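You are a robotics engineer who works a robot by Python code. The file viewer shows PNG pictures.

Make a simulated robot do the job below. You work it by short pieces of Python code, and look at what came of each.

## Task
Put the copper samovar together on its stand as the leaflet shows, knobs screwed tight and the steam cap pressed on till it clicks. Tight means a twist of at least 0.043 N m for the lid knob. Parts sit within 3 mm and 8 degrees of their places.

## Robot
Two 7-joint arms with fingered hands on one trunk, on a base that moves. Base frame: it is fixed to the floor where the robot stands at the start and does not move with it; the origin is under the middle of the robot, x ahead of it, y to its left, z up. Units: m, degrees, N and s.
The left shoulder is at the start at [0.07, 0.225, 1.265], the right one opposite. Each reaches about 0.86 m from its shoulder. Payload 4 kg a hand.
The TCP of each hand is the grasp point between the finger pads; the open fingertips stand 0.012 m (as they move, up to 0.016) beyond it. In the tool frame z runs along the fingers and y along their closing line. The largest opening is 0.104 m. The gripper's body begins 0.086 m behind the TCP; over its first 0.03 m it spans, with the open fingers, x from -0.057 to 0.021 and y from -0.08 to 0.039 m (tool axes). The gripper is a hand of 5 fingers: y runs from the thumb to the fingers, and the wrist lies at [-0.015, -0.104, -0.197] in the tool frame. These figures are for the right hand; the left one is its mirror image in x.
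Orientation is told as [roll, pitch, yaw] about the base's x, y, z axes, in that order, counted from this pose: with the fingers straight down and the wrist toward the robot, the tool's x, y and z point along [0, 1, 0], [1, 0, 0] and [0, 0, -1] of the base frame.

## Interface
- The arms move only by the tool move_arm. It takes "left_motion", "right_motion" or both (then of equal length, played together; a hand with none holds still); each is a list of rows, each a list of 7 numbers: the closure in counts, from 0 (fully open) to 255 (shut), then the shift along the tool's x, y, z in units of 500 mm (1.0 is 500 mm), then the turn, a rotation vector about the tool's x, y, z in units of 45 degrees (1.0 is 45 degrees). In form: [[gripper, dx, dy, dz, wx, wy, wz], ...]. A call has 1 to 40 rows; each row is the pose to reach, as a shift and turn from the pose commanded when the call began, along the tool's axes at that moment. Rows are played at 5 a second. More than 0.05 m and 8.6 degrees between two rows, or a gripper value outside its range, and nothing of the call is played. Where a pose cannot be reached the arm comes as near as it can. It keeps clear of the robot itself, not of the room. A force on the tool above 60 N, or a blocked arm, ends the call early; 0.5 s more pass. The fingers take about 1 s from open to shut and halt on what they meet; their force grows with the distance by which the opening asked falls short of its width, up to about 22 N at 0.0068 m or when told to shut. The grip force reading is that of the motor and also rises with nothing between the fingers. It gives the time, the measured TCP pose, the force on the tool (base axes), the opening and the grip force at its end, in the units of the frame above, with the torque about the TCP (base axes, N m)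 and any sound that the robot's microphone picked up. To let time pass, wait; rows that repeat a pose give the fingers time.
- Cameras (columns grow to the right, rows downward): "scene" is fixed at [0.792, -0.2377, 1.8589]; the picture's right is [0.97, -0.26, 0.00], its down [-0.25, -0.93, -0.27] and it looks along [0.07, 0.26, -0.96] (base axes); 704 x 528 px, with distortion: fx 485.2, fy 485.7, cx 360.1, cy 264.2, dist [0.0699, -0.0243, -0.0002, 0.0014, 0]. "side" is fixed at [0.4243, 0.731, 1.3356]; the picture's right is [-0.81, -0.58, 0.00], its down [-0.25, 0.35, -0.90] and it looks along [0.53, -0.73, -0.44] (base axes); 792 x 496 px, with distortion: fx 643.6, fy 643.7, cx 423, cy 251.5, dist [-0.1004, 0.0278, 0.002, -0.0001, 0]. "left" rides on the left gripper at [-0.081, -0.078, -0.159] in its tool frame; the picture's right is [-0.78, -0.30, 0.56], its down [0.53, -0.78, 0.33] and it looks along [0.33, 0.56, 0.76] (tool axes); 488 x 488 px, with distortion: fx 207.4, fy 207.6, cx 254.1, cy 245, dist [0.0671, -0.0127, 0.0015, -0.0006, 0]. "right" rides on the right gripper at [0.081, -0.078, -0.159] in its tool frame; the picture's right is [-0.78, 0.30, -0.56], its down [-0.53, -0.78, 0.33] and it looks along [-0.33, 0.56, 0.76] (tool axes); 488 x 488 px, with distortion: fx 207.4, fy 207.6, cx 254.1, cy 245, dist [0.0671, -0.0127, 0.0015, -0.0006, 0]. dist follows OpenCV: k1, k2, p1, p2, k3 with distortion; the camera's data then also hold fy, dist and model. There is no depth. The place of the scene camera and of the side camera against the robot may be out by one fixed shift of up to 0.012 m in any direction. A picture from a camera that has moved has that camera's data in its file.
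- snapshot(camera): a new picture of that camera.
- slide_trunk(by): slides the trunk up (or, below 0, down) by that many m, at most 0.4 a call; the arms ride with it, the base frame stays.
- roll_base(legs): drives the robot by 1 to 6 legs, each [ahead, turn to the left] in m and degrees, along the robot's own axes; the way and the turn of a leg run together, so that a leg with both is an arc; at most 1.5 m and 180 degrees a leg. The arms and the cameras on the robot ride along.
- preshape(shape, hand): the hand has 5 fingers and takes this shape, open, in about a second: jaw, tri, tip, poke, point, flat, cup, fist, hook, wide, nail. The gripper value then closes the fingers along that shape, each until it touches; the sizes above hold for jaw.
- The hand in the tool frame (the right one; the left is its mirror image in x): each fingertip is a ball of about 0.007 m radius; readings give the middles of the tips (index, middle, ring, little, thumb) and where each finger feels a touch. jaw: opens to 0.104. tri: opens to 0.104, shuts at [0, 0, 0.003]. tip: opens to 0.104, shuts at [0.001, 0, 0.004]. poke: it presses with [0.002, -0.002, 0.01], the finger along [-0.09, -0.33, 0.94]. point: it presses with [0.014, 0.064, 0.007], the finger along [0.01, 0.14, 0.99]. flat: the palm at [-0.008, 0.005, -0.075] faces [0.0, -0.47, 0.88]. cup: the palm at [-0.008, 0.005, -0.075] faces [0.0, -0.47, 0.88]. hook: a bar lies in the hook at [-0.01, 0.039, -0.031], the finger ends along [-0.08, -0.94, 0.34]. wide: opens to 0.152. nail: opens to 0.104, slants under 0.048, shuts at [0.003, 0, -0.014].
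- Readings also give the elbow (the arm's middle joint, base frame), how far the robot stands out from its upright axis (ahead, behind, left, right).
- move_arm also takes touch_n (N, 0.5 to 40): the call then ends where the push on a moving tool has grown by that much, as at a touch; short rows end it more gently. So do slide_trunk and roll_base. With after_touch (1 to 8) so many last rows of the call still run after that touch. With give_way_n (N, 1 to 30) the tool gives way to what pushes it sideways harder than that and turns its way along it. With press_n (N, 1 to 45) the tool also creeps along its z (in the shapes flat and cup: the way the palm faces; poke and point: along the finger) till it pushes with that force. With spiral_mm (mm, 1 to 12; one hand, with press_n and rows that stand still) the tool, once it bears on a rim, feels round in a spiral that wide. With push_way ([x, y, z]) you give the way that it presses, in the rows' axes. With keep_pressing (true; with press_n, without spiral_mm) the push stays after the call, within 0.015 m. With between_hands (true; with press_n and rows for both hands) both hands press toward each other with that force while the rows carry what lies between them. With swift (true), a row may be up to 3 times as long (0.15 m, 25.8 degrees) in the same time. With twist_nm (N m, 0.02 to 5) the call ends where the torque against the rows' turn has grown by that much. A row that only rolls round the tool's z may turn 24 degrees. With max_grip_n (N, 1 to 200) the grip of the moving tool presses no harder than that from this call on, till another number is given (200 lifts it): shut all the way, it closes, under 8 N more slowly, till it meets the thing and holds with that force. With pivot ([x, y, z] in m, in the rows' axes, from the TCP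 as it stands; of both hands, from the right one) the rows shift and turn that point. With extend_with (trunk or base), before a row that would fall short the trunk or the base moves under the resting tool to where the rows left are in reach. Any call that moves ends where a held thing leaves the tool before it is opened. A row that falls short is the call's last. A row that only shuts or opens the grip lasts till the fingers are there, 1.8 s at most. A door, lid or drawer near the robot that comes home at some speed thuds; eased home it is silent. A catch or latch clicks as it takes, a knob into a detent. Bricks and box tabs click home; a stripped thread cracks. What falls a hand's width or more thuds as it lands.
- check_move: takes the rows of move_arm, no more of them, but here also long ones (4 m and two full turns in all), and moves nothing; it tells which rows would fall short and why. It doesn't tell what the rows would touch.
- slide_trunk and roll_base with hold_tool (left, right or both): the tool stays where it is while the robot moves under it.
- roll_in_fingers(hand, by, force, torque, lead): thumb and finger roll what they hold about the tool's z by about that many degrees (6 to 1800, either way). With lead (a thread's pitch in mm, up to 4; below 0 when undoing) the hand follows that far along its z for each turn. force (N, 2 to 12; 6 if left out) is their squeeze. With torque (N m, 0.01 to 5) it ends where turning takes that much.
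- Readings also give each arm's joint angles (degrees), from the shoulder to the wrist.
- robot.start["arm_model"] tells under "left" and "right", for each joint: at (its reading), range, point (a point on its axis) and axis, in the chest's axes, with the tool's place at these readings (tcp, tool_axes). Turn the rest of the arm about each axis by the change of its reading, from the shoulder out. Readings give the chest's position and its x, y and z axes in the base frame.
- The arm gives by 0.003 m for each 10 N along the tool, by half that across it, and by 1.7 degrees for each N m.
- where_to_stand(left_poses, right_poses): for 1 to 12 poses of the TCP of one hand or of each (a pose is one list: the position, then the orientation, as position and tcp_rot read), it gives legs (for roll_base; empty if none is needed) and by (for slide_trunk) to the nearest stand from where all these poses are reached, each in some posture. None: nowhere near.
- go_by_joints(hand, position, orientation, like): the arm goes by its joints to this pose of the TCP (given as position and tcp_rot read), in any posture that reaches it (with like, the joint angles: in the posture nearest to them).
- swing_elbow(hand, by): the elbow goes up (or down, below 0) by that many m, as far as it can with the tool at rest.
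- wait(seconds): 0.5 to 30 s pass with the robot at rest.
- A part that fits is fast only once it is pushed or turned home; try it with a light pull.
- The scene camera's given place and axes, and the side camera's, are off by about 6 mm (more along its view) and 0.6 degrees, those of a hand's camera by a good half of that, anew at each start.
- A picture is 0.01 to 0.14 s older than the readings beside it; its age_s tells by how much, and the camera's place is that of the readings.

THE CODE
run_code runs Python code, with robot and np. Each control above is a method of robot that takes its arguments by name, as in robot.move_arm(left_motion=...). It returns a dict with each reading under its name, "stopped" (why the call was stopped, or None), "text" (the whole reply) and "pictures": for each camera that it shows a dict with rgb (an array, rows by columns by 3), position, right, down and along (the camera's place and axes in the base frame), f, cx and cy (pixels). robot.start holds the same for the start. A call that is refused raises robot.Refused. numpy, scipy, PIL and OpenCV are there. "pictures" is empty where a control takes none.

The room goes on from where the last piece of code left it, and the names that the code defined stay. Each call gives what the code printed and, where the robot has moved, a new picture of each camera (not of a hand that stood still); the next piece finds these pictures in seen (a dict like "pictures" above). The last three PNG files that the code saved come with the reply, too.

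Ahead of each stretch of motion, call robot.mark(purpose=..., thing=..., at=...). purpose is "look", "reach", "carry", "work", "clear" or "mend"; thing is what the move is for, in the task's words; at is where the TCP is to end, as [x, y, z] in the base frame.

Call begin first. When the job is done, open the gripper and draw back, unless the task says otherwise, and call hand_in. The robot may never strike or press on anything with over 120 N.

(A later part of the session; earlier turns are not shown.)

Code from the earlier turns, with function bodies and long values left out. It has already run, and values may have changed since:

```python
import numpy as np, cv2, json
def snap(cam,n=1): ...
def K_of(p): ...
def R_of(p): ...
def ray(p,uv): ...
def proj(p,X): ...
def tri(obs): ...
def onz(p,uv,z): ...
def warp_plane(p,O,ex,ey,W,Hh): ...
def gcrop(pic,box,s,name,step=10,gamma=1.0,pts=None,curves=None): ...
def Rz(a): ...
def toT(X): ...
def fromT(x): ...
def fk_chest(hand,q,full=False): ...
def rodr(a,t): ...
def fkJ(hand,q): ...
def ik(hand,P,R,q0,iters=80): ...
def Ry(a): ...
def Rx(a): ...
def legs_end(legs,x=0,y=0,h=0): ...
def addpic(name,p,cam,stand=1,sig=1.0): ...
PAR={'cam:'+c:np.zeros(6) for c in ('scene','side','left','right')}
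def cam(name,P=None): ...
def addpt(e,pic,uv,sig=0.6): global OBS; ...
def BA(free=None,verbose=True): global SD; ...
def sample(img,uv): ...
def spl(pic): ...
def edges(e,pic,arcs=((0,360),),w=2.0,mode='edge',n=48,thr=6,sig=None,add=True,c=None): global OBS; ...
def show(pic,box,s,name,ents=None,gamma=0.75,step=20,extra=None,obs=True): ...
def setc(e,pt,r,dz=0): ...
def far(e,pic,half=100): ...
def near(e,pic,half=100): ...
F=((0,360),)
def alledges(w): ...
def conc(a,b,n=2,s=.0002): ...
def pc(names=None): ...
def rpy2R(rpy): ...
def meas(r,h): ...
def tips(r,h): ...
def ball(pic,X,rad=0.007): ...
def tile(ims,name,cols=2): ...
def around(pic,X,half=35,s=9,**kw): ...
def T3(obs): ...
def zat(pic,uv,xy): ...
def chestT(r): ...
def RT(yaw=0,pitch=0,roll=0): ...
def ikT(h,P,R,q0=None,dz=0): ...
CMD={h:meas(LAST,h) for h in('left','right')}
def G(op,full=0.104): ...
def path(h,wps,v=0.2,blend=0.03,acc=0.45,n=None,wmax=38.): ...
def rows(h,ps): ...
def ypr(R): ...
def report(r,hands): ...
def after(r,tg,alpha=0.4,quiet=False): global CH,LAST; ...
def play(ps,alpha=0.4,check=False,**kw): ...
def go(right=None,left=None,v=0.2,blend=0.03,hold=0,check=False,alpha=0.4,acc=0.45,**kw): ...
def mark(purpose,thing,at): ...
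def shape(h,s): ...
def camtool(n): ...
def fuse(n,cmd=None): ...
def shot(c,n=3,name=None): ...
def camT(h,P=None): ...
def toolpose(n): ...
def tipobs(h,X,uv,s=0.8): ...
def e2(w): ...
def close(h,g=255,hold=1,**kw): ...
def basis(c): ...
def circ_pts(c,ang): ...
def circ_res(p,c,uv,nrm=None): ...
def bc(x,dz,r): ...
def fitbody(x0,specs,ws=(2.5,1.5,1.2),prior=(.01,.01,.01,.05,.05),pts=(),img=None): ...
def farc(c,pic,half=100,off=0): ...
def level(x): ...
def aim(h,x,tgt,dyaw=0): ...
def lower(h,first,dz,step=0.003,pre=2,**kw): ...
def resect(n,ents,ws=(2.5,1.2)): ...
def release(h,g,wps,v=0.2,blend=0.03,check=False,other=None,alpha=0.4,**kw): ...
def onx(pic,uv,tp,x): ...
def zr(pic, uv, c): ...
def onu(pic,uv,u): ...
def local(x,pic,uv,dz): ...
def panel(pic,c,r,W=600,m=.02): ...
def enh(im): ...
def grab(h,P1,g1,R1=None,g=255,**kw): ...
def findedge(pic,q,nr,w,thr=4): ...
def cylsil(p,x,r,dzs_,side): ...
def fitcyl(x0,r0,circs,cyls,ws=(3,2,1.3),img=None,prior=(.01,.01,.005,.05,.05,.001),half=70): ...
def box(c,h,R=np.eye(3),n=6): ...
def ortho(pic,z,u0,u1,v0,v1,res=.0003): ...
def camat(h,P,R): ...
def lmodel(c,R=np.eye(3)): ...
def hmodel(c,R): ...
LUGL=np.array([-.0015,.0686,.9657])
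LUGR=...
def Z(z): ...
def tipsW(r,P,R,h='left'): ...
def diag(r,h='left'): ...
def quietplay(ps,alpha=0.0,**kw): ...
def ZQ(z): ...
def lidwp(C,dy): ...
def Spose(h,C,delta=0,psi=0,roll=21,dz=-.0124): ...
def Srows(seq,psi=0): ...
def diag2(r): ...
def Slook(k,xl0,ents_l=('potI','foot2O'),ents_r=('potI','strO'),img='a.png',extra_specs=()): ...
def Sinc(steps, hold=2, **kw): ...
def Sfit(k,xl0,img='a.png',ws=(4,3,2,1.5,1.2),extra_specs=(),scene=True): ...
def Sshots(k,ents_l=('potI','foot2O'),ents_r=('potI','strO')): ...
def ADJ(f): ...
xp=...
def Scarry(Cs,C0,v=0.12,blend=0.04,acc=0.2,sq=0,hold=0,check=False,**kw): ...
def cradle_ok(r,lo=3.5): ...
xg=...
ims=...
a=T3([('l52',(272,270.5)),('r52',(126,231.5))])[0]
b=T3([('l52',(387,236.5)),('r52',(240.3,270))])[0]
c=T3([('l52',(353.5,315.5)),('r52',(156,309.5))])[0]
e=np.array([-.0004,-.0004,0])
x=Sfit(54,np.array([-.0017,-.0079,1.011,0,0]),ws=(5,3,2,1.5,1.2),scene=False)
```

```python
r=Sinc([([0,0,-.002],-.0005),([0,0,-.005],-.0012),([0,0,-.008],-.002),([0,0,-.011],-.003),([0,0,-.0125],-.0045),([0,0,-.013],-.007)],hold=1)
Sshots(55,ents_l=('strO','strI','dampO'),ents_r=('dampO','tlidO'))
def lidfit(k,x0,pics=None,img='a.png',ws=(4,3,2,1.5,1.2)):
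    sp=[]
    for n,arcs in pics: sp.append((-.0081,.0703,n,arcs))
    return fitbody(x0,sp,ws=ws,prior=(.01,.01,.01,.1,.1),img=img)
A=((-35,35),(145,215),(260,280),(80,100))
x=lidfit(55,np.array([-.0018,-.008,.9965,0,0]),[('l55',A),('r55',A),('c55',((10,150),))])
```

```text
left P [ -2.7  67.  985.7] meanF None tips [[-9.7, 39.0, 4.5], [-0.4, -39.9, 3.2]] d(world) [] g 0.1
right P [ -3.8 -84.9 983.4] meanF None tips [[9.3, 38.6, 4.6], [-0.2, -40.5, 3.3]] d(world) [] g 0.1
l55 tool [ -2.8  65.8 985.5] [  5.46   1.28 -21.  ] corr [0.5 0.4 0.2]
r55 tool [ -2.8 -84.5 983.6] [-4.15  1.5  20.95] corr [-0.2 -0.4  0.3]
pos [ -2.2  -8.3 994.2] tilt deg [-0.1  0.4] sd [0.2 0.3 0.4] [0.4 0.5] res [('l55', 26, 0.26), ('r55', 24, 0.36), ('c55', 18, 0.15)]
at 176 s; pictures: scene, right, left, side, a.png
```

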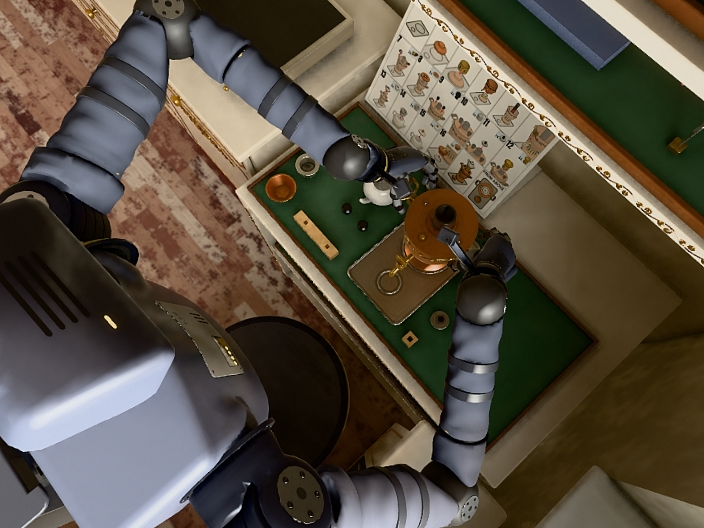

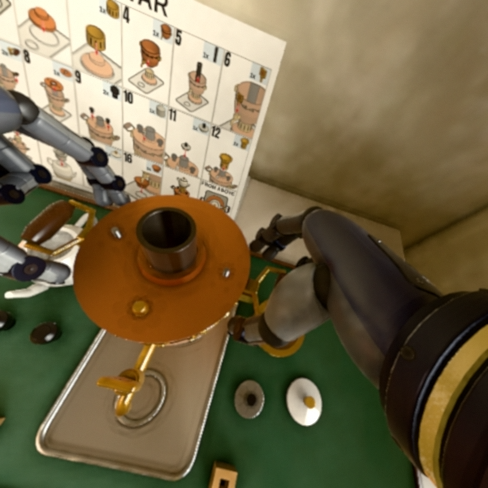

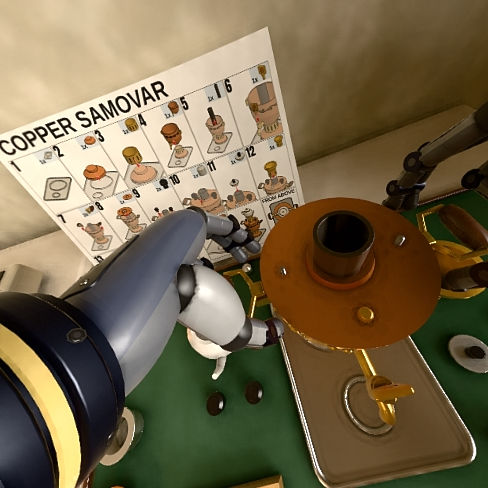

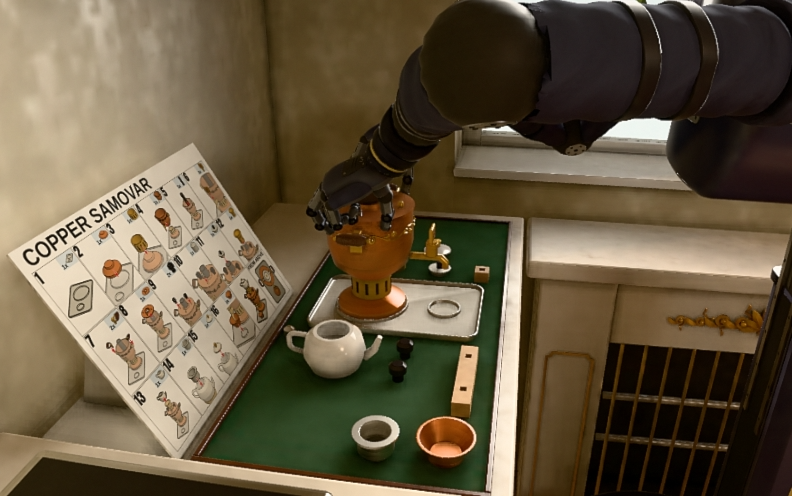

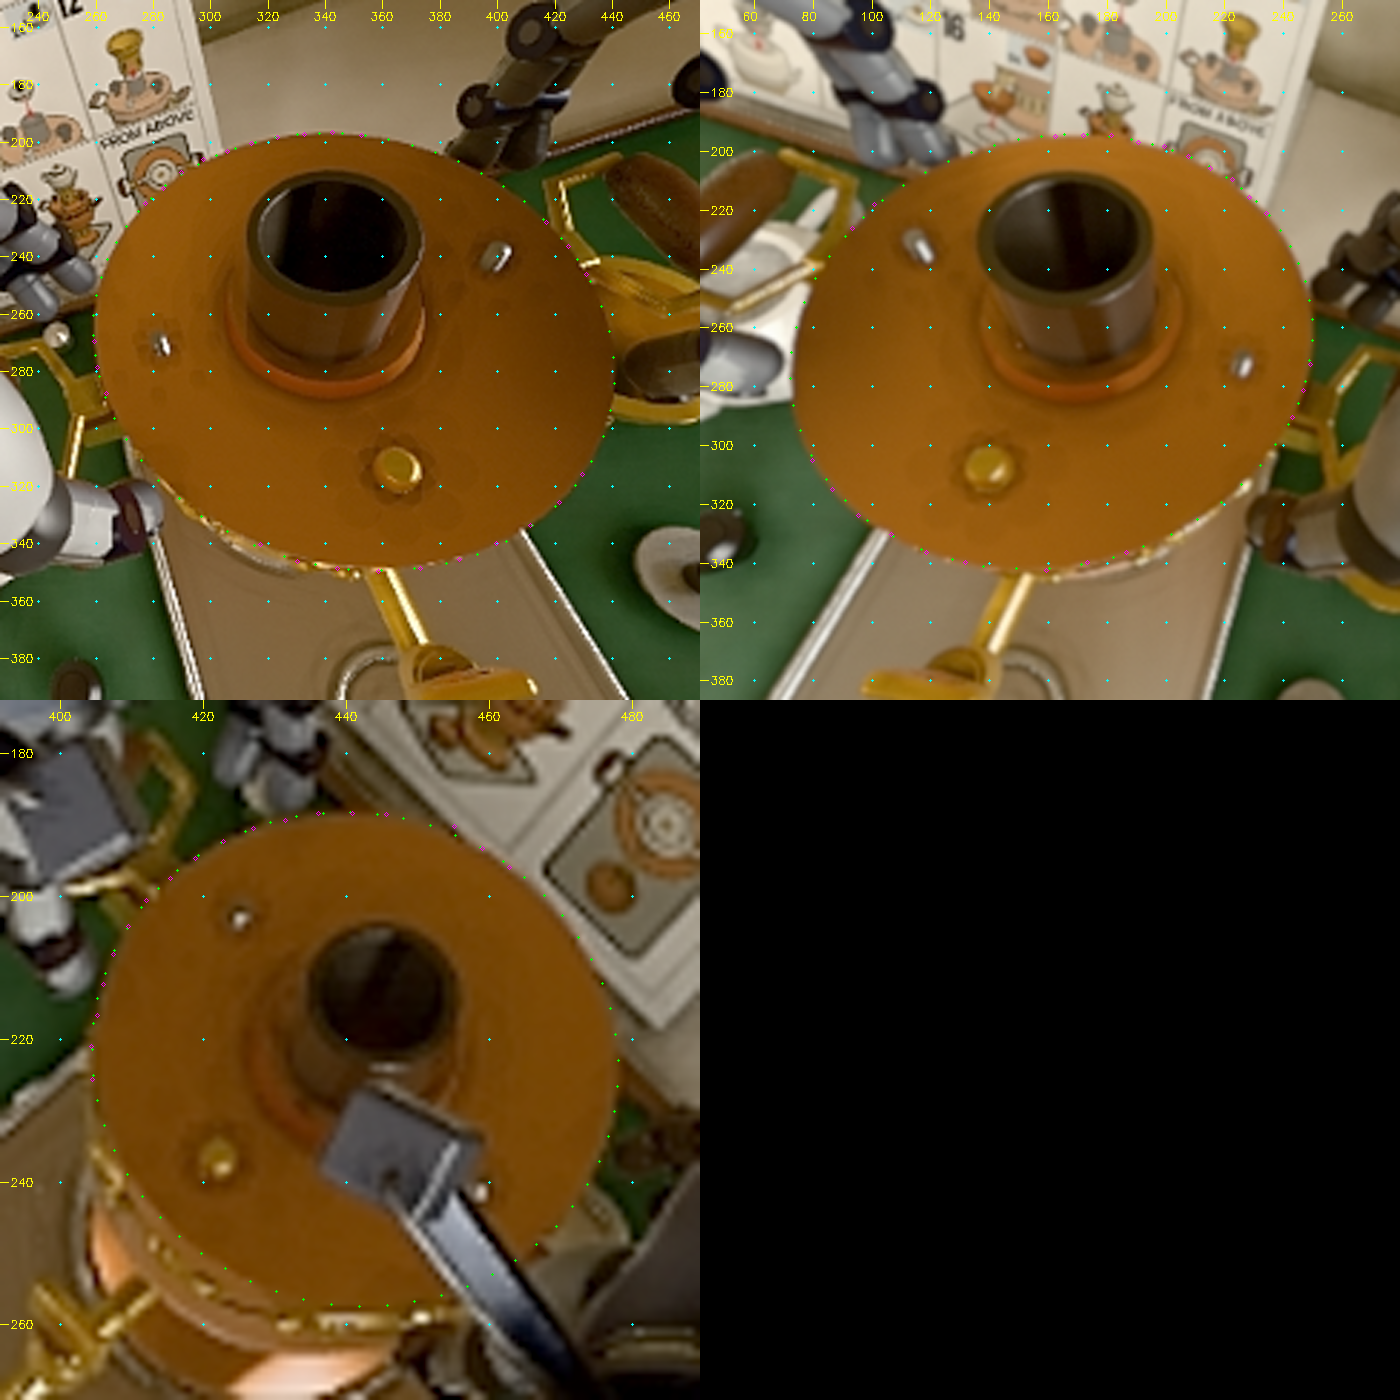

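```python
PAR['c:lid3O']=np.array([-.0022,-.0083,.9861,.0703]);PAR['c:pipeT']=np.array([-.0013,-.008,1.0297,.0195]);PAR['c:pipeI']=np.array([-.0013,-.008,1.0297,.016])
for n in('l55','r55'):
    edges('lid3O',n,A,w=1.5);edges('pipeI',n,w=2.5);
edges('lid3O','c55',((10,150),),w=1.5);edges('pipeI','c55',((-40,140),),w=1.5)
BA(free=['pic:l55','pic:r55','c:lid3O','c:pipeI'],verbose=False);print(PAR['c:lid3O'],PAR['c:pipeI'])
L3=PAR['c:lid3O'][:3]
ims=[around(n,L3+d,11,24,gamma=0.6,step=5) for n in('l55','r55') for d in([0,.049,.006],[0,-.049,.006],[-.049,0,.005])]
tile(ims,'a.png',3)
```

```text
[-0.0023 -0.0085  0.9866  0.0701] [-0.0018 -0.0078  1.0294  0.0163]
at 176 s; pictures: a.png
```

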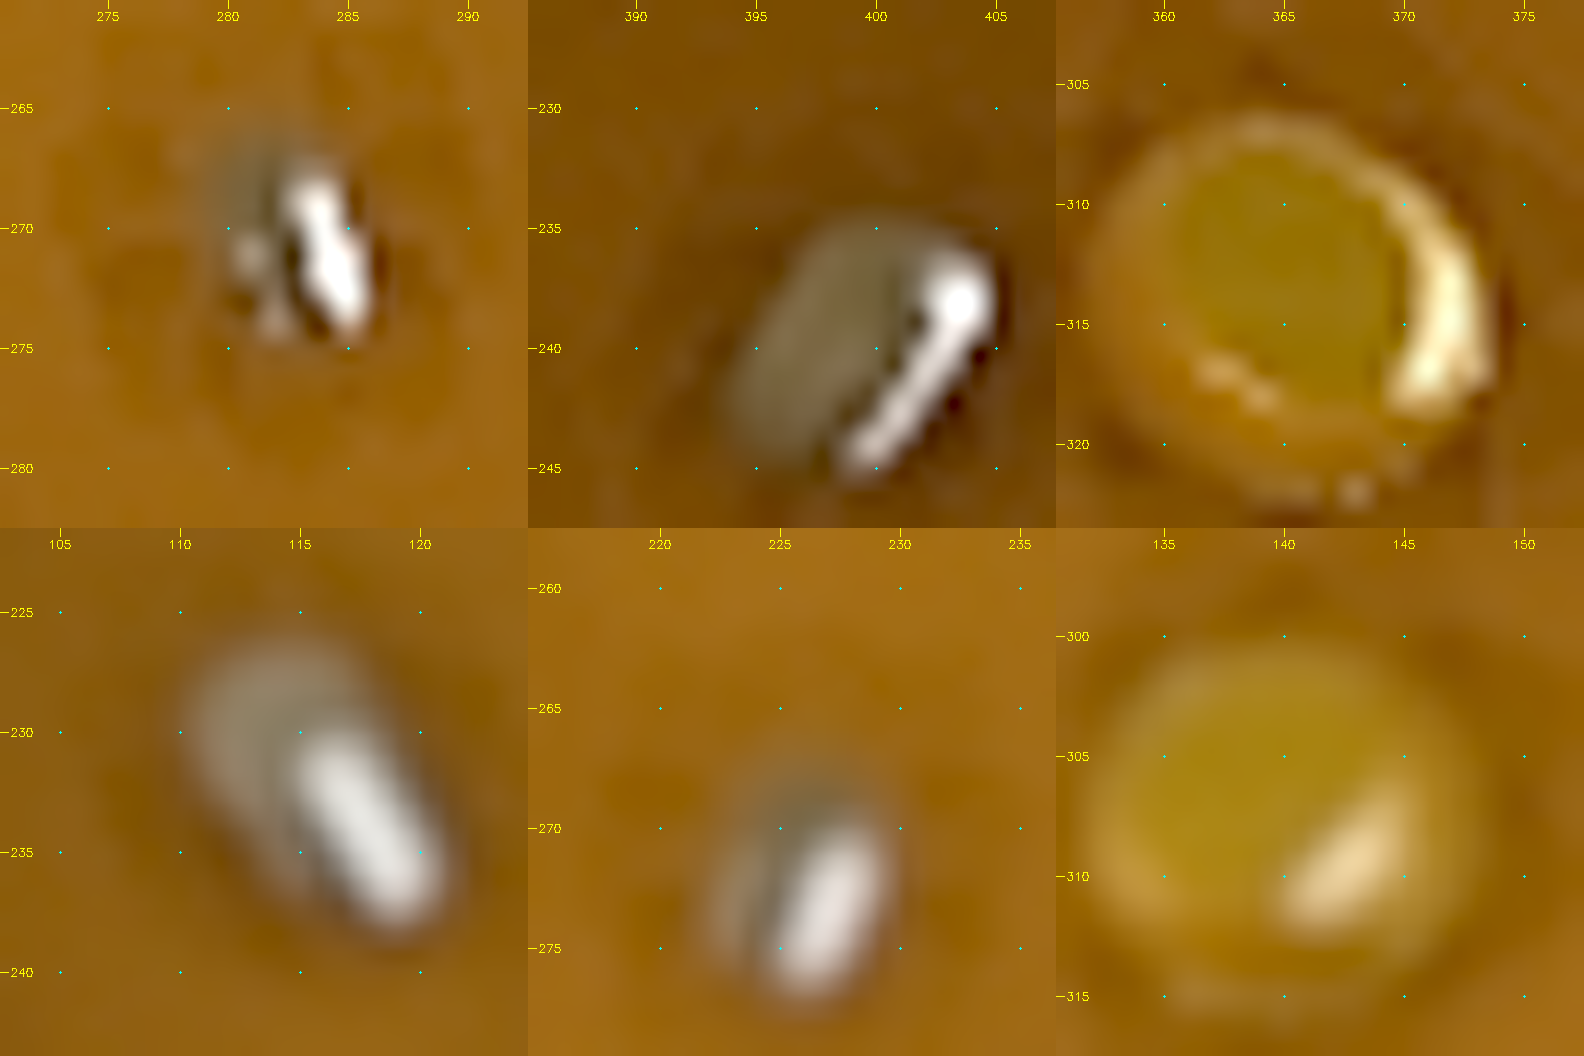

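```python
SL,e1=T3([('l55',(281.9,268.7)),('r55',(114.0,229.6))]);SR,e2=T3([('l55',(400.7,237.4)),('r55',(226.7,269.2))]);VT,e3=T3([('l55',(365.0,312.8)),('r55',(139.0,307.0))])
print(SL,e1,SR,e2,VT,e3)
print('yaw',np.degrees(np.arctan2(-(SL-SR)[0],(SL-SR)[1])),np.degrees(np.arctan2(*(L3[:2]-VT[:2])[::-1])),(SL+SR)/2)
K1=PAR['pt:knob1'];K2=PAR['pt:knob2']
ims=[around(n,K-[0,0,.012],24,14,gamma=0.4,step=10) for n,K in(('l36',K1),('l43',K2),('l40',K1))]+[around('s45',K1-[0,0,.012],18,18.6,gamma=0.45)]
ims+=[around('l55',LUGR+[0,-.015,.006],42,8,gamma=0.6),around('r55',LUGL+[0,.015,.006],42,8,gamma=0.6)]
tile(ims,'a.png',3)
```

```text
[-0.001   0.0401  0.9967] [0.0, 0.0] [-0.0037 -0.0579  0.9955] [0.0003, 0.0003] [-0.0512 -0.0067  0.9932] [0.0005, 0.0005]
yaw -1.578157966601718 -2.0788733695882593 [-0.0024 -0.0089  0.9961]
at 176 s; pictures: none, as the robot has not moved
```

View /tmp/a.png

```text
The path /tmp/a.png does not exist. Please provide a valid path.
```

```python
import os;print(os.getcwd(),[i.shape for i in ims])
tile(ims,'k.png',3)
```

```text
/workdir/runs/start0 [(672, 672, 3), (672, 672, 3), (672, 672, 3), (670, 670, 3), (672, 672, 3), (672, 672, 3)]
at 176 s; pictures: none, as the robot has not moved
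```

View /workdir/runs/start0/k.png

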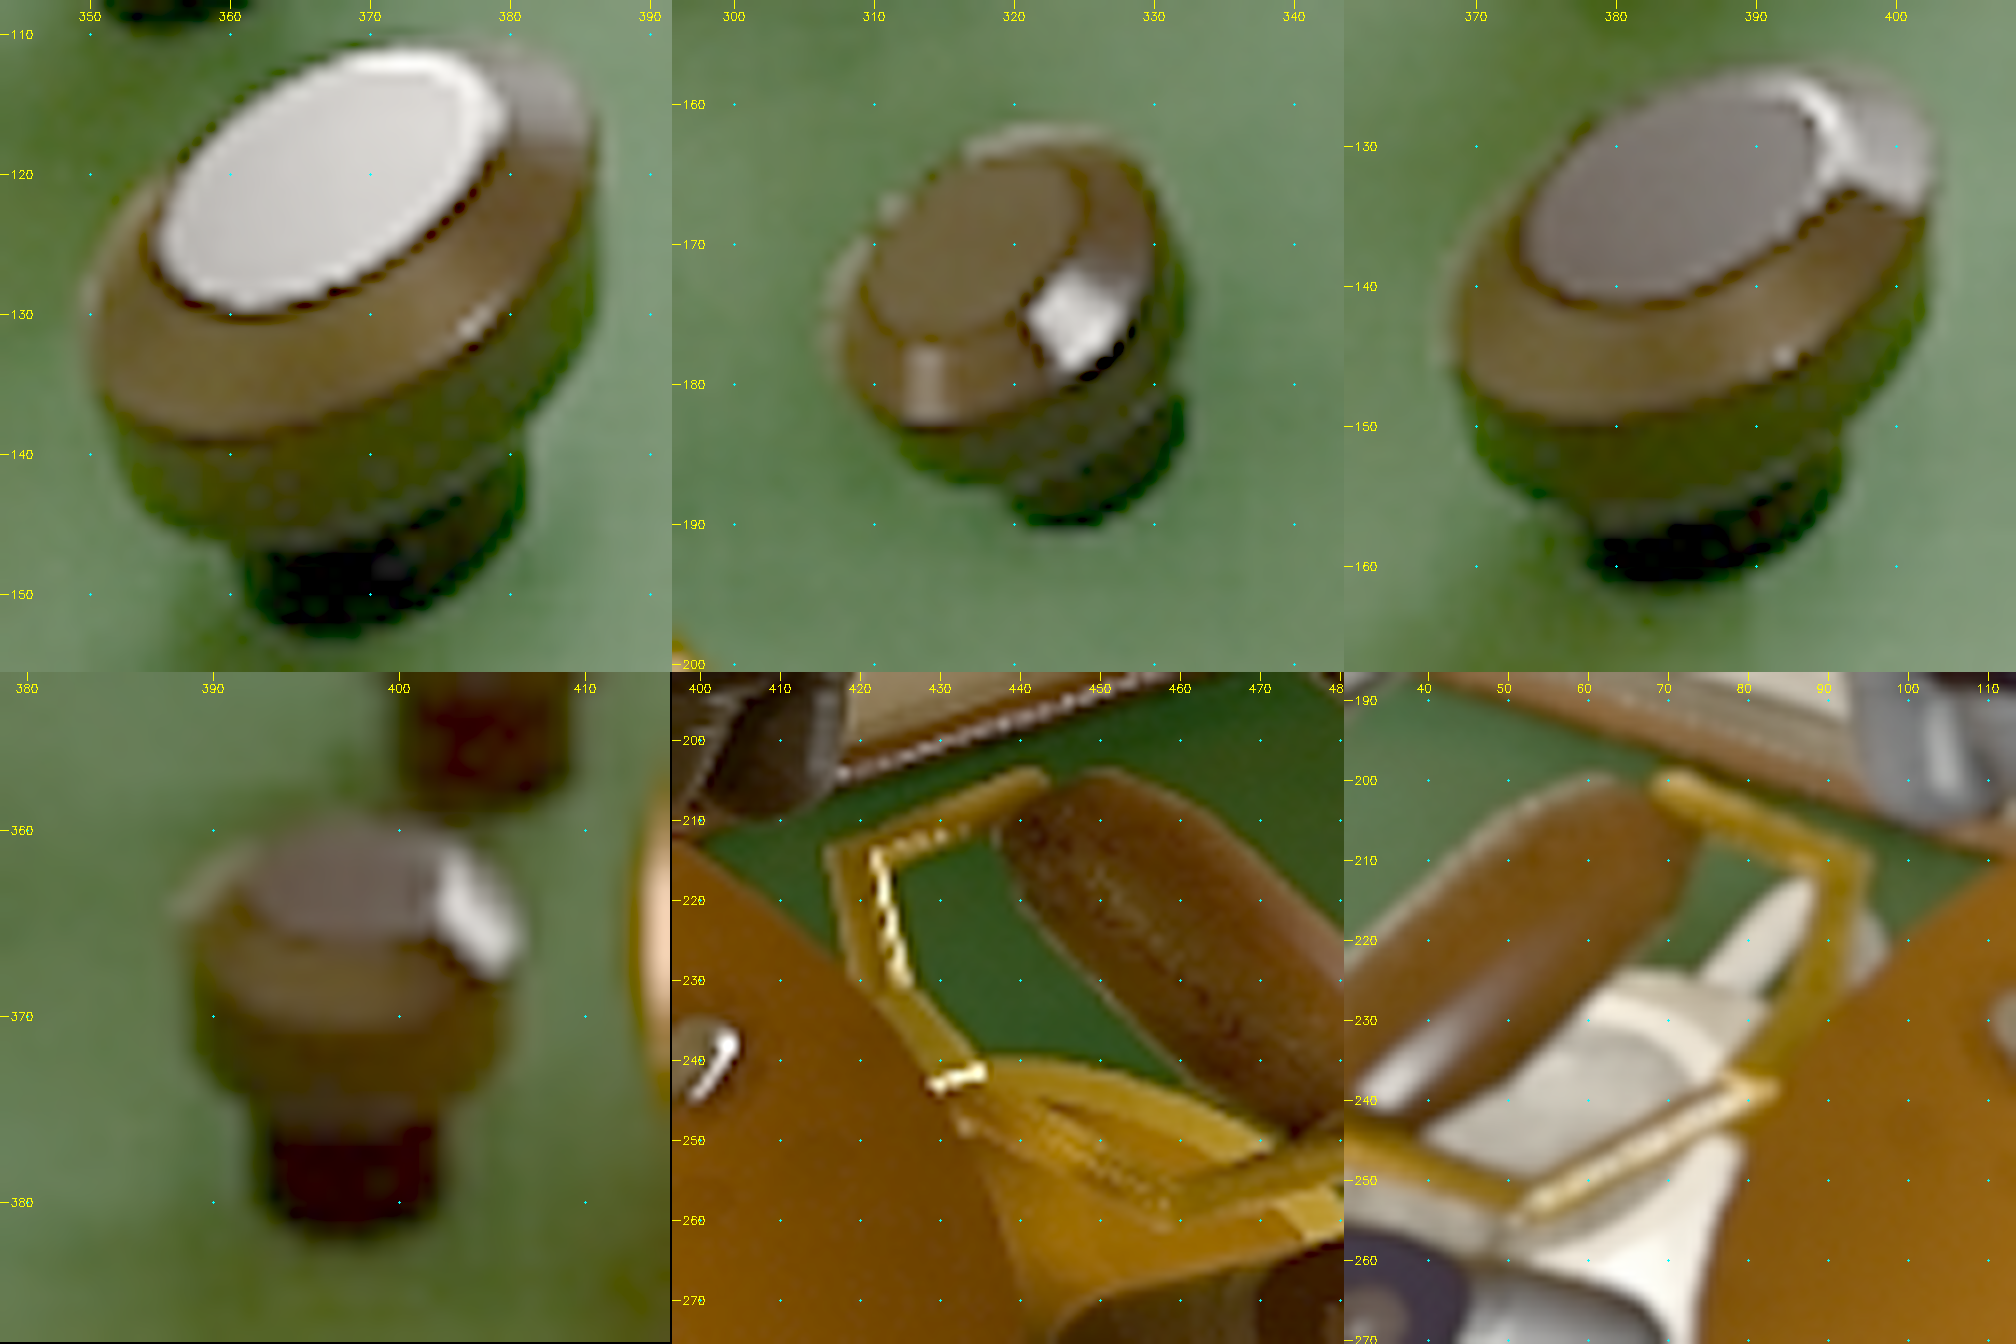

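```python
def onplane(pic,uv,ax,val):
    p=cam(pic);d=ray(p,uv);return (p['position']+d*(val-p['position'][ax])/d[ax]).round(4)
print('right bend',onplane('l55',(419,215),0,.0228),'end',onplane('l55',(441.5,205.5),0,.0231))
print('left bend',onplane('r55',(92,211),0,.0228),'end',onplane('r55',(70,201),0,.0231))
for nm,K,pics in(('k1',K1,['l36','l40','l27','l43']),('k2',K2,['l36','l40','l27','l43'])):
    PAR['c:'+nm+'T']=np.r_[K,.008];PAR['c:'+nm+'S']=np.r_[K-[0,0,.0042],.0122]
    for w in(2,1.2):
        for n in pics:
            edges(nm+'T',n,w=w,thr=3);p=cam(n);a=np.degrees(np.arctan2(p['position'][1]-K[1],p['position'][0]-K[0]));edges(nm+'S',n,((a-110,a+110),),w=w,thr=2)
        BA(free=['c:'+nm+'T','c:'+nm+'S'],verbose=False)
    print(PAR['c:'+nm+'T'].round(4),PAR['c:'+nm+'S'].round(4))
K1=PAR['c:k1T'][:3].copy();K2=PAR['c:k2T'][:3].copy()
def kmodel(K): return [np.r_[K+[0,0,dz],r] for dz,r in((0,.008),(-.0042,.012),(-.012,.012),(-.026,.008))]
ims=[around(n,K-[0,0,.012],24,14,gamma=0.4,step=10,extra=kmodel(K)) for n,K in(('l36',K1),('l43',K2),('l36',K2))]+[around('s45',K1-[0,0,.012],18,18.6,gamma=0.45,extra=kmodel(K1))]
tile(ims,'a.png',2)
```

```text
right bend [ 0.0228 -0.0977  0.9712] end [ 0.0231 -0.115   0.9757]
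left bend [0.0228 0.0831 0.9694] end [0.0231 0.1006 0.9744]
[-0.0832  0.1822  0.8346  0.0075] [-0.083   0.182   0.8302  0.012 ]
[-0.0825  0.1275  0.8345  0.0075] [-0.0823  0.1272  0.8303  0.012 ]
at 176 s; pictures: a.png
```

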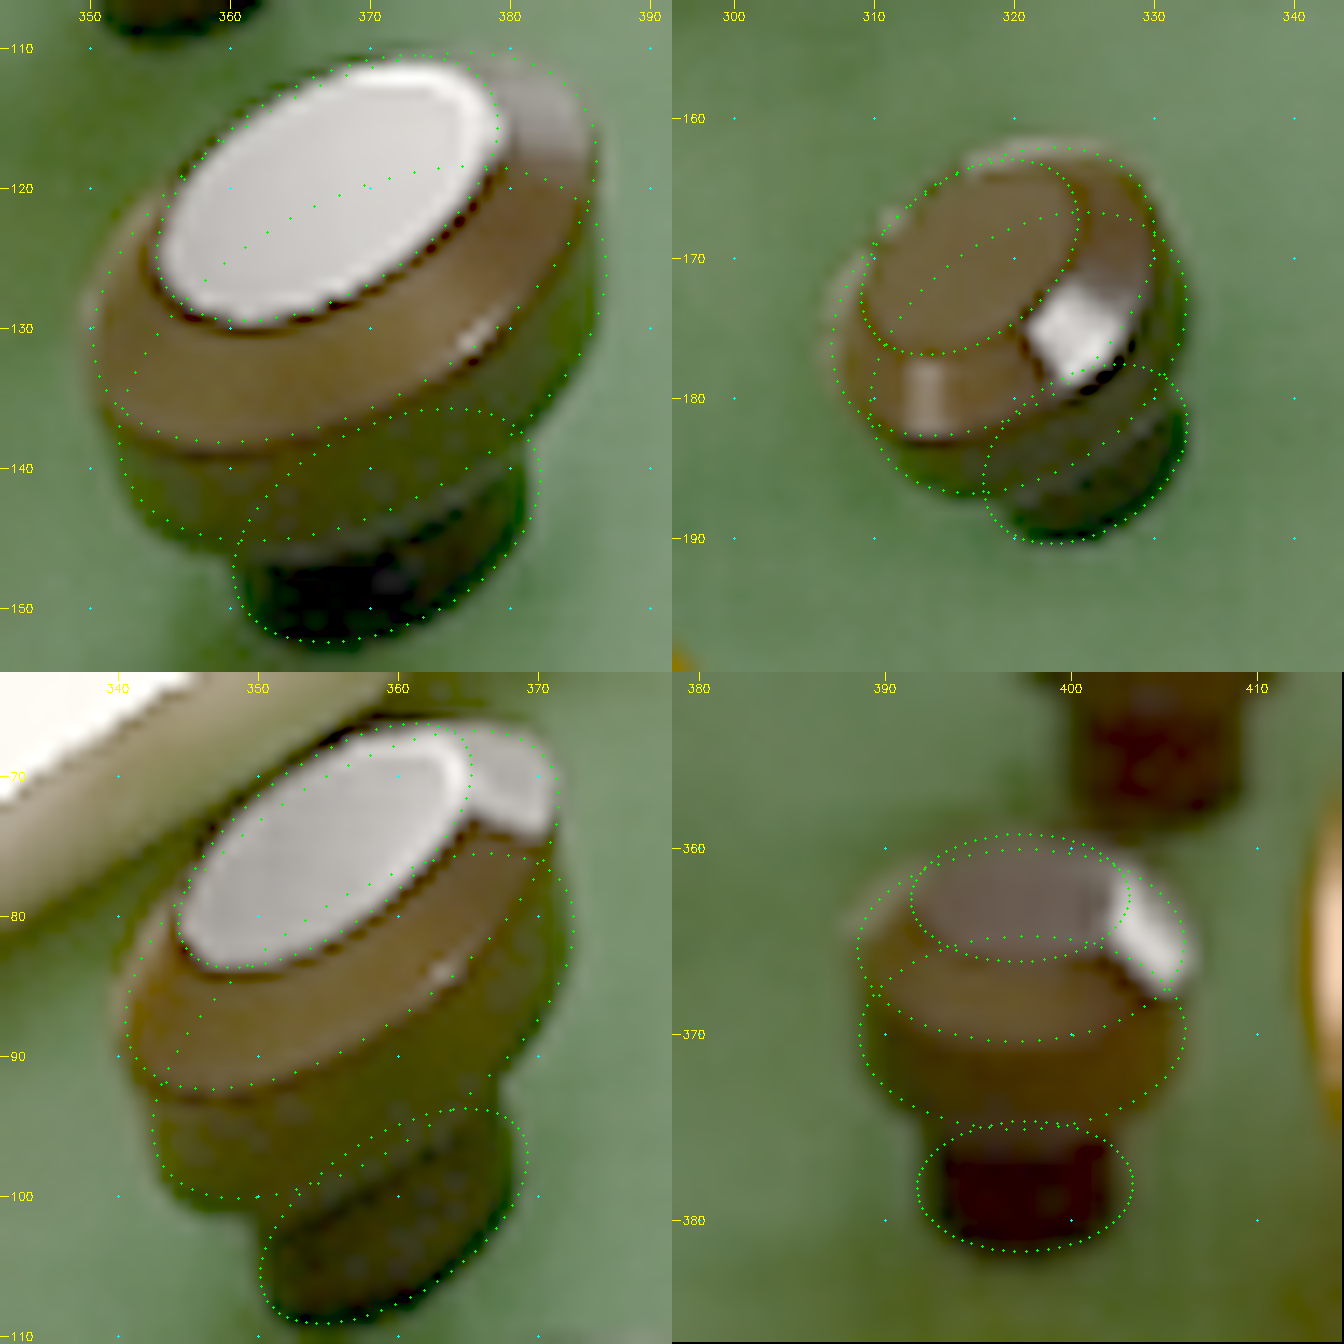

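```python
Pl,Rl=toolpose('l55');Pr,Rr=toolpose('r55')
CMD['left']=(Pl,Rl);CMD['right']=(Pr,Rr)
PARK=np.array([-.100,-.215,.985])
mark('clear','lid',[-.03,.11,1.035])
wl=[(Pl+[0,.004,.025],),([-.035,.115,1.035],RT(10,1,-12))]
wr=[(Pr+[0,-.004,.025],),([-.03,-.135,1.03],RT(12,1,12),G(.05)),(PARK,RT(55),G(.03))]
go(left=wl,right=wr,v=0.18,blend=0.012,check=True)
r=go(left=wl,right=wr,v=0.18,blend=0.012)
YK=25
hov=K1+[0,0,.030]
mark('reach','knob',K1-[0,0,.0048])
shape('left','tip')
r=go(left=[([-.10,.175,1.0],RT(20,0,-4),G(.06)),([-.09,.184,.93],RT(YK),G(.04)),(K1+[0,0,.06],RT(YK),G(.038)),(hov,RT(YK),G(.038))],v=0.2)
print(r['left_fingertips'])
shot('left',3,'l56');shot('right',3,'r56');shot('side',3,'s56');shot('scene',3,'c56')
```

```text
every row is in reach
left fingertips at the last pose, as now bent (base frame): [[0.981, 0.144, 1.033], [0.971, 0.158, 1.03], [0.918, 0.154, 1.085], [0.909, 0.164, 1.089], [0.912, 0.104, 1.033]]
right fingertips at the last pose, as now bent (base frame): [[1.029, -0.157, 0.982], [1.047, -0.159, 0.982], [1.055, -0.207, 1.041], [1.067, -0.21, 1.048], [1.026, -0.236, 0.983]]
right miss mm [-0.2  0.1  1. ] deg [-0.25 -0.19  0.1 ]
left miss mm [-0.4  1.6  0.8] deg [-0.12  0.08  0.1 ]
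t 179.0 stopped: None
   left joints allow a turn about the tool's z of: [50.0, -100.0]
   right joints allow a turn about the tool's z of: [90.0, -170.0]
right P [-100.2 -214.9  986. ] ypr [55.1  0.1 -0.3] F [ 0.4 -0.6  0.1] M [-0.01 -0.03 -0.03] open 0.0296 grip 0.0 tri q [21.5, 60.9, -22.1, 116.1, 79.0, -68.5, -21.1]
left P [ -35.4  116.6 1035.8] ypr [ 10.1   1.1 -12.1] F [-0.3  0.4  0.1] M [-0.02  0.01  0.  ] open 0.0629 grip 0.1 tri q [102.0, 34.5, -111.7, 116.7, 52.7, -66.1, 108.2]
left tip 0.0981 [[-0.0014, 0.059, 0.0028], [0.0094, -0.0029, -0.0454], [0.0256, -0.0073, -0.0556], [0.0364, -0.0076, -0.0621], [0.0007, -0.0586, 0.0016]]
left miss mm [-0.1  0.3 -0.1] deg [-0.27 -0.13 -0.2 ]
t 182.2 stopped: None
   left joints allow a turn about the tool's z of: [80.0, -80.0]
left P [-83.3 182.5 864.5] ypr [24.8  0.  -0.3] F [ 1.1 -1.1 -0.2] M [ 0.03 -0.01  0.02] open 0.0366 grip 0.1 tip q [86.5, 28.3, -125.5, 113.2, 36.4, -78.1, 129.2]
[[0.0003, 0.0248, 0.0039], [0.0089, -0.0041, -0.0463], [0.0256, -0.0073, -0.0556], [0.0348, -0.0084, -0.0619], [0.0003, -0.0276, 0.003]]
at 182 s; pictures: scene, right, left, side
```

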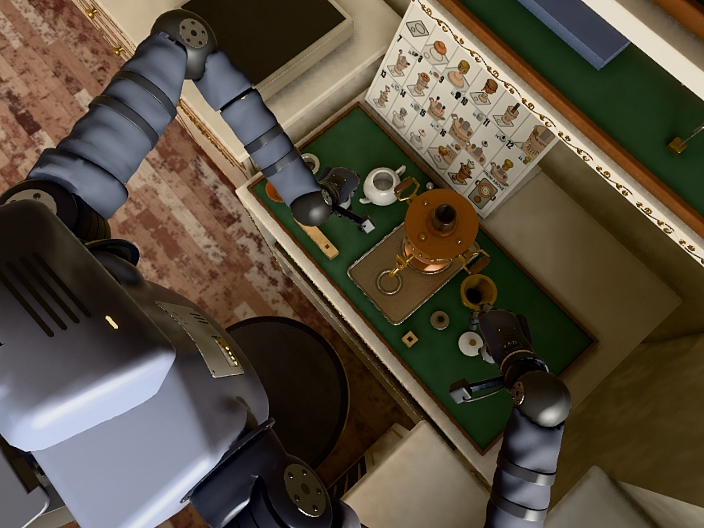

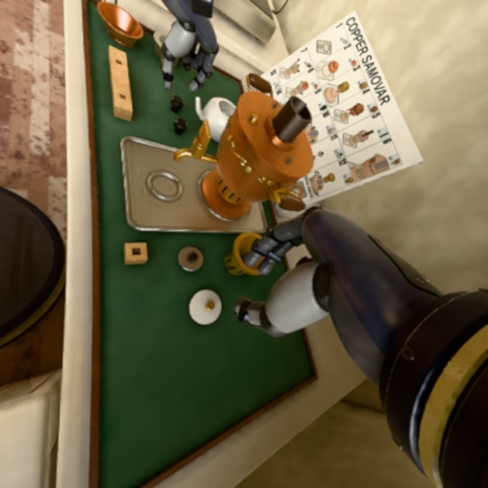

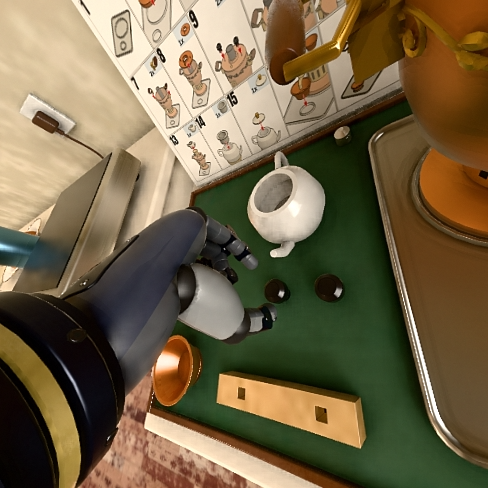

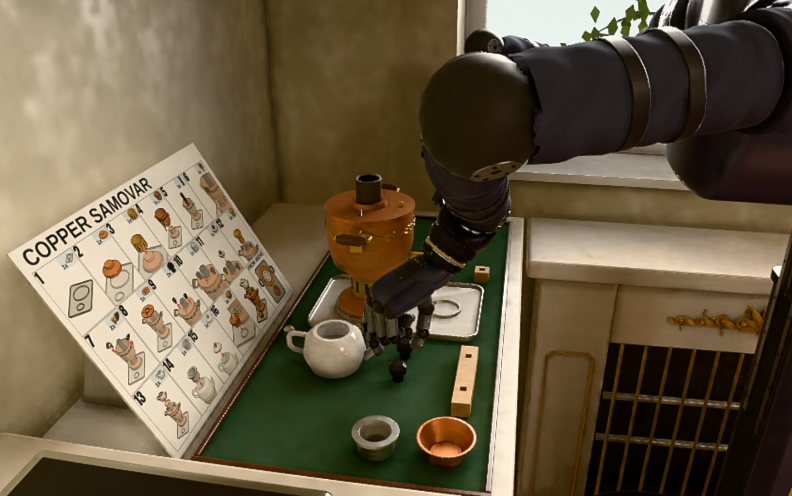

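```python
P,R=resect('l56',['potI','bowlO','k1T','k2T'])
def kspec(n,K):
    p=cam(n);a=np.degrees(np.arctan2(p['position'][1]-K[1],p['position'][0]-K[0]))
    return [(0,.0075,n,F,dict(thr=3)),(-.0043,.012,n,((a+100,a+260),),dict(thr=3)),(-.0125,.012,n,((a-85,a-45),(a+45,a+85)),dict(thr=3)),(-.027,.0073,n,((a-55,a+55),),dict(thr=3))]
xk=fitbody(K1,kspec('l56',K1),ws=(2,1.5,1.2),prior=(.01,.01,.0003,.002,.002),img='a.png')
print(R.T@(xk[:3]-P))
CMD['left']=(P,R)
RK_=RT(YK);Pg=np.r_[xk[:2],.8346-.0084+.0035]+RK_[:,1]*.0006
r=go(left=[(Pg,RK_,G(.036))],v=0.1,alpha=0.0)
r=close('left',255,max_grip_n=10)
diag(r)
shot('left',3,'l57');P,R=resect('l57',['potI','k2T'])
xk=fitbody(K1,kspec('l57',K1)[::3],ws=(2,1.5,1.2),prior=(.01,.01,.0003,.002,.002),img='b.png')
KT=R.T@(xk[:3]-P);print(KT)
```

```text
l56 tool [-83.3 180.4 864.3] [24.79 -0.04 -0.37] corr [ 0.8 -0.2 -0.1]
pos [-83.7 181.1 834.7] tilt deg [-0. -0.] sd [0.2 0.3 0.4] [0.1 0.1] res [('l56', 47, 0.27), ('l56', 22, 0.37), ('l56', 12, 0.12), ('l56', 15, 0.08)]
[ 0.001  -0.      0.0296]
left miss mm [0.1 1.5 0.8] deg [0.14 0.4  0.4 ]
t 183.2 stopped: None
   left joints allow a turn about the tool's z of: [360.0, -80.0]
left P [-83.1 182.9 830.5] ypr [25.4  0.3  0.3] F [ 0.1 -0.4 -1. ] M [ 0.03  0.03 -0.02] open 0.0353 grip 0.2 tip q [81.9, 26.8, -126.0, 108.5, 33.7, -76.7, 129.9]
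left miss mm [0.1 1.6 1.2] deg [0.14 0.4  0.4 ]
t 184.5 stopped: None
   left_mean force: [-0.17, 0.17, 0.2]
   left_touch: [[-0.001, 0.0124, 0.0038], -, -, -, [0.0003, -0.0122, 0.0038]]
   right_mean force: [-0.03, 0.06, 0.16]
   left joints allow a turn about the tool's z of: [360.0, -80.0]
left P [-83.1 183.  830.9] ypr [25.4  0.3  0.3] F [-0.4 -0.  -0.5] M [0.   0.03 0.01] open 0.0211 grip 10.1 tip q [81.9, 26.8, -126.0, 108.6, 33.6, -76.7, 129.9]
[[-0.0006, 0.017, 0.0044], [0.0086, -0.002, -0.0522], [0.025, -0.0065, -0.0603], [0.0354, -0.0071, -0.0661], [0.0005, -0.0174, 0.0023]]
   z 830.9 meanF [-0.08  0.23  0.2 ] tips y [ 17.   -2.  -17.4] z [  4.4 -52.2   2.3] d [[-0.4, -4.6, -0.6], None, None, None, [-0.2, 5.2, 1.5]]
l57 tool [-82.8 181.7 830.6] [25.38  0.27  0.24] corr [0.4 0.1 0.2]
pos [-82.1 182.4 834.8] tilt deg [0. 0.] sd [0.2 0.4 0.7] [0.2 0.1] res [('l57', 44, 0.17), ('l57', 15, 0.26)]
[ 0.0004  0.0009 -0.0043]
at 184 s; pictures: scene, left, side, a.png, b.png
```

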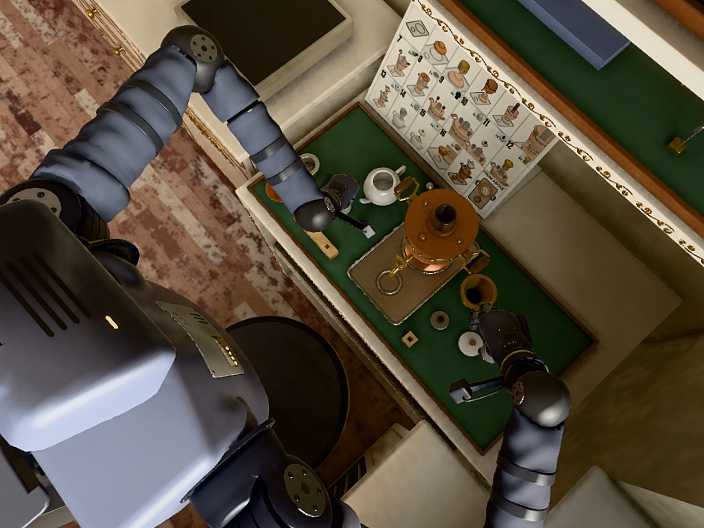

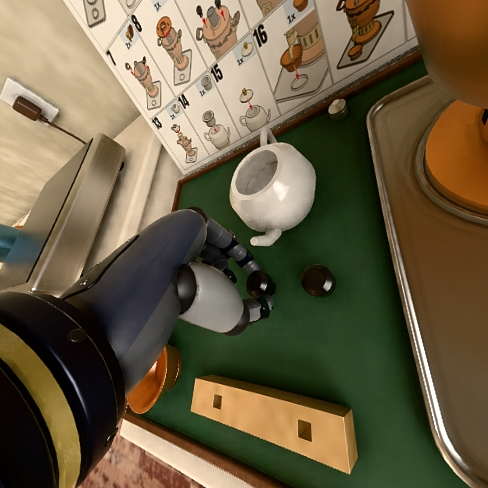

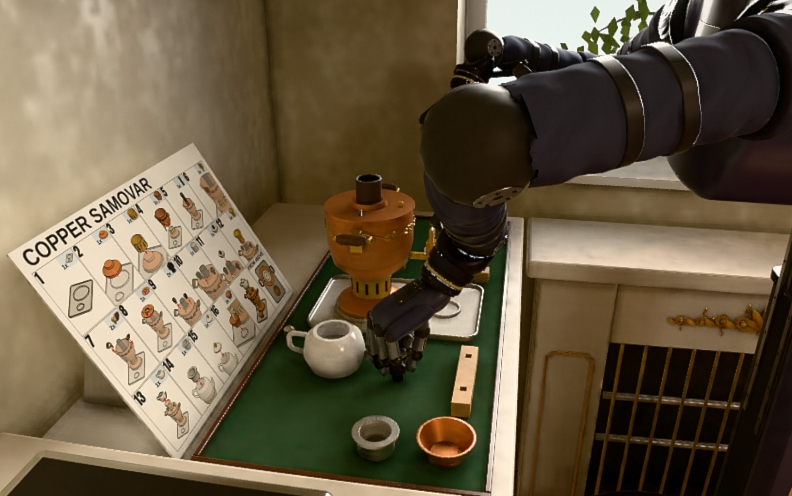

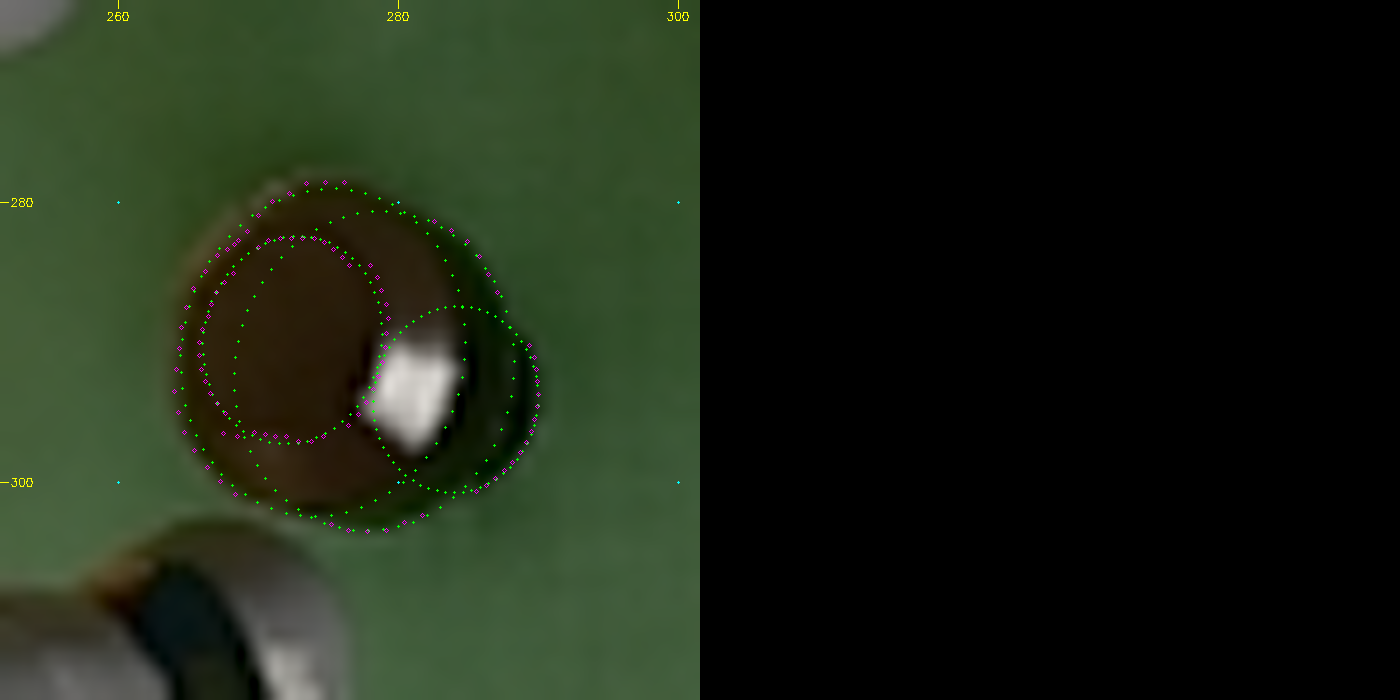

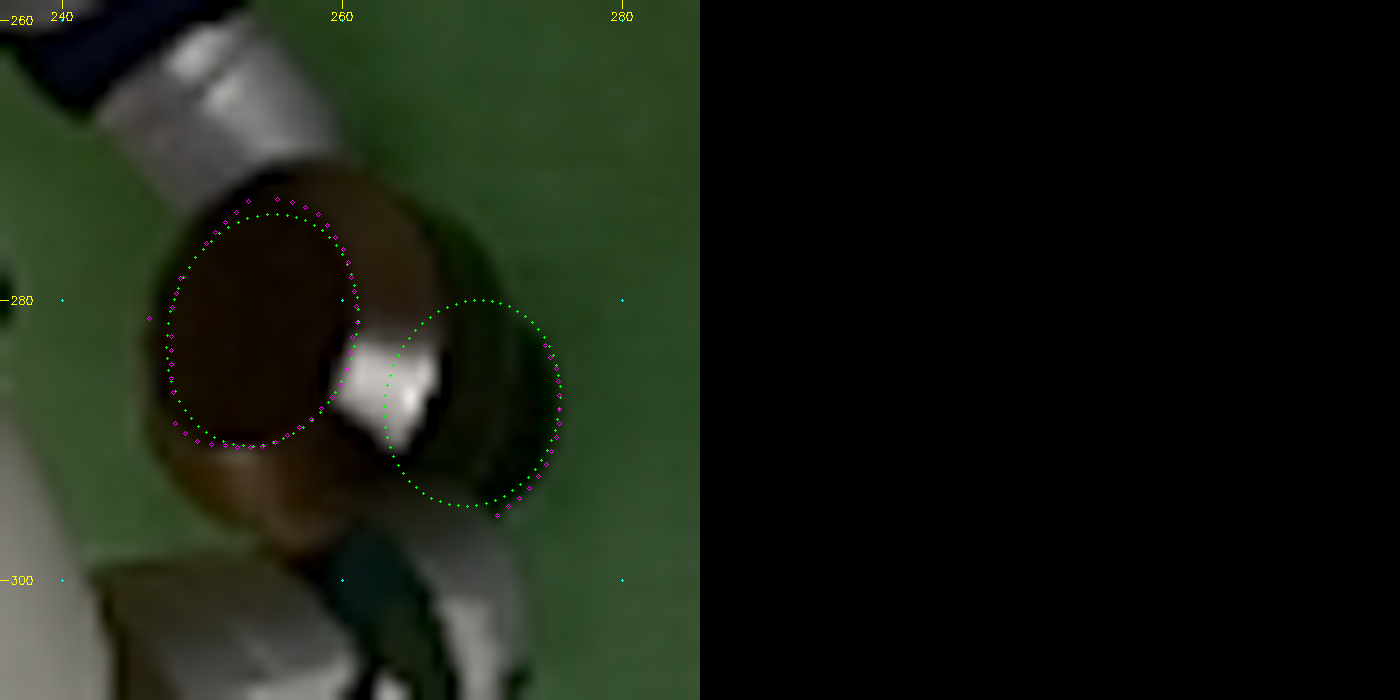

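```python
CMD['left']=((P+CMD['left'][0])/2,R)
R0_=RT(0)
hov=np.r_[SL[:2],1.0275]-R0_@np.r_[KT[:2],0]
mark('carry','knob',hov-[0,0,.016])
r=go(left=[([-.088,.184,.93],RT(22)),([-.08,.16,1.025],RT(12)),([-.02,.065,1.05],RT(1)),(hov+[0,0,.014],R0_),(hov,R0_)],v=0.2,blend=0.025)
diag(r)
shot('left',3,'l58');shot('right',5,'r58');shot('side',3,'s58');shot('scene',3,'c58')
resect('r58',['tlidO','dampO','pipeI',('lid3O',((180,330),))])
P,R=resect('l58',['pipeI',('lid3O',((140,260),)),'k2T','dampO'])
X=P+R@KT
def stud(S): return [np.r_[S,.0025],np.r_[S-[0,0,.0095],.0025]]
def kmodel(K): return [np.r_[K+[0,0,dz],r] for dz,r in((0,.0075),(-.0043,.012),(-.0125,.012),(-.027,.0073))]
tile([around(n,X-[0,0,.022],hf,700/(2*hf),gamma=0.5,extra=kmodel(X)+stud(SL)) for n,hf in(('l58',35),('r58',25),('s58',28),('c58',20))],'a.png')
```

```text
left miss mm [-1.   2.2  0.3] deg [ 0.  -0.2  0. ]
t 187.3 stopped: None
   left_touch: [[-0.0006, 0.0124, 0.0033], -, -, -, [0.0012, -0.0118, 0.003]]
   left joints allow a turn about the tool's z of: [170.0, -130.0]
left P [  -2.9   41.9 1027.8] ypr [-0.  -0.2  0. ] F [ 0.7 -0.4 -0.5] M [-0.    0.01  0.02] open 0.0211 grip 10.3 tip q [101.4, 15.8, -110.7, 99.9, 58.7, -69.2, 94.1]
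   z 1027.8 meanF None tips y [ 17.   -2.1 -16.7] z [  4.4 -58.3   2.7] d [[0.0, -4.6, -1.1], None, None, None, [1.4, 4.9, 0.3]]
r58 tool [ -99.8 -213.8  984.2] [55.    0.12 -0.21] corr [ 1.   0.3 -0.9]
l58 tool [  -2.5   40.6 1026.6] [ 0.1  -0.14 -0.06] corr [ 0.7  0.2 -0.3]
at 187 s; pictures: scene, left, side, a.png
```

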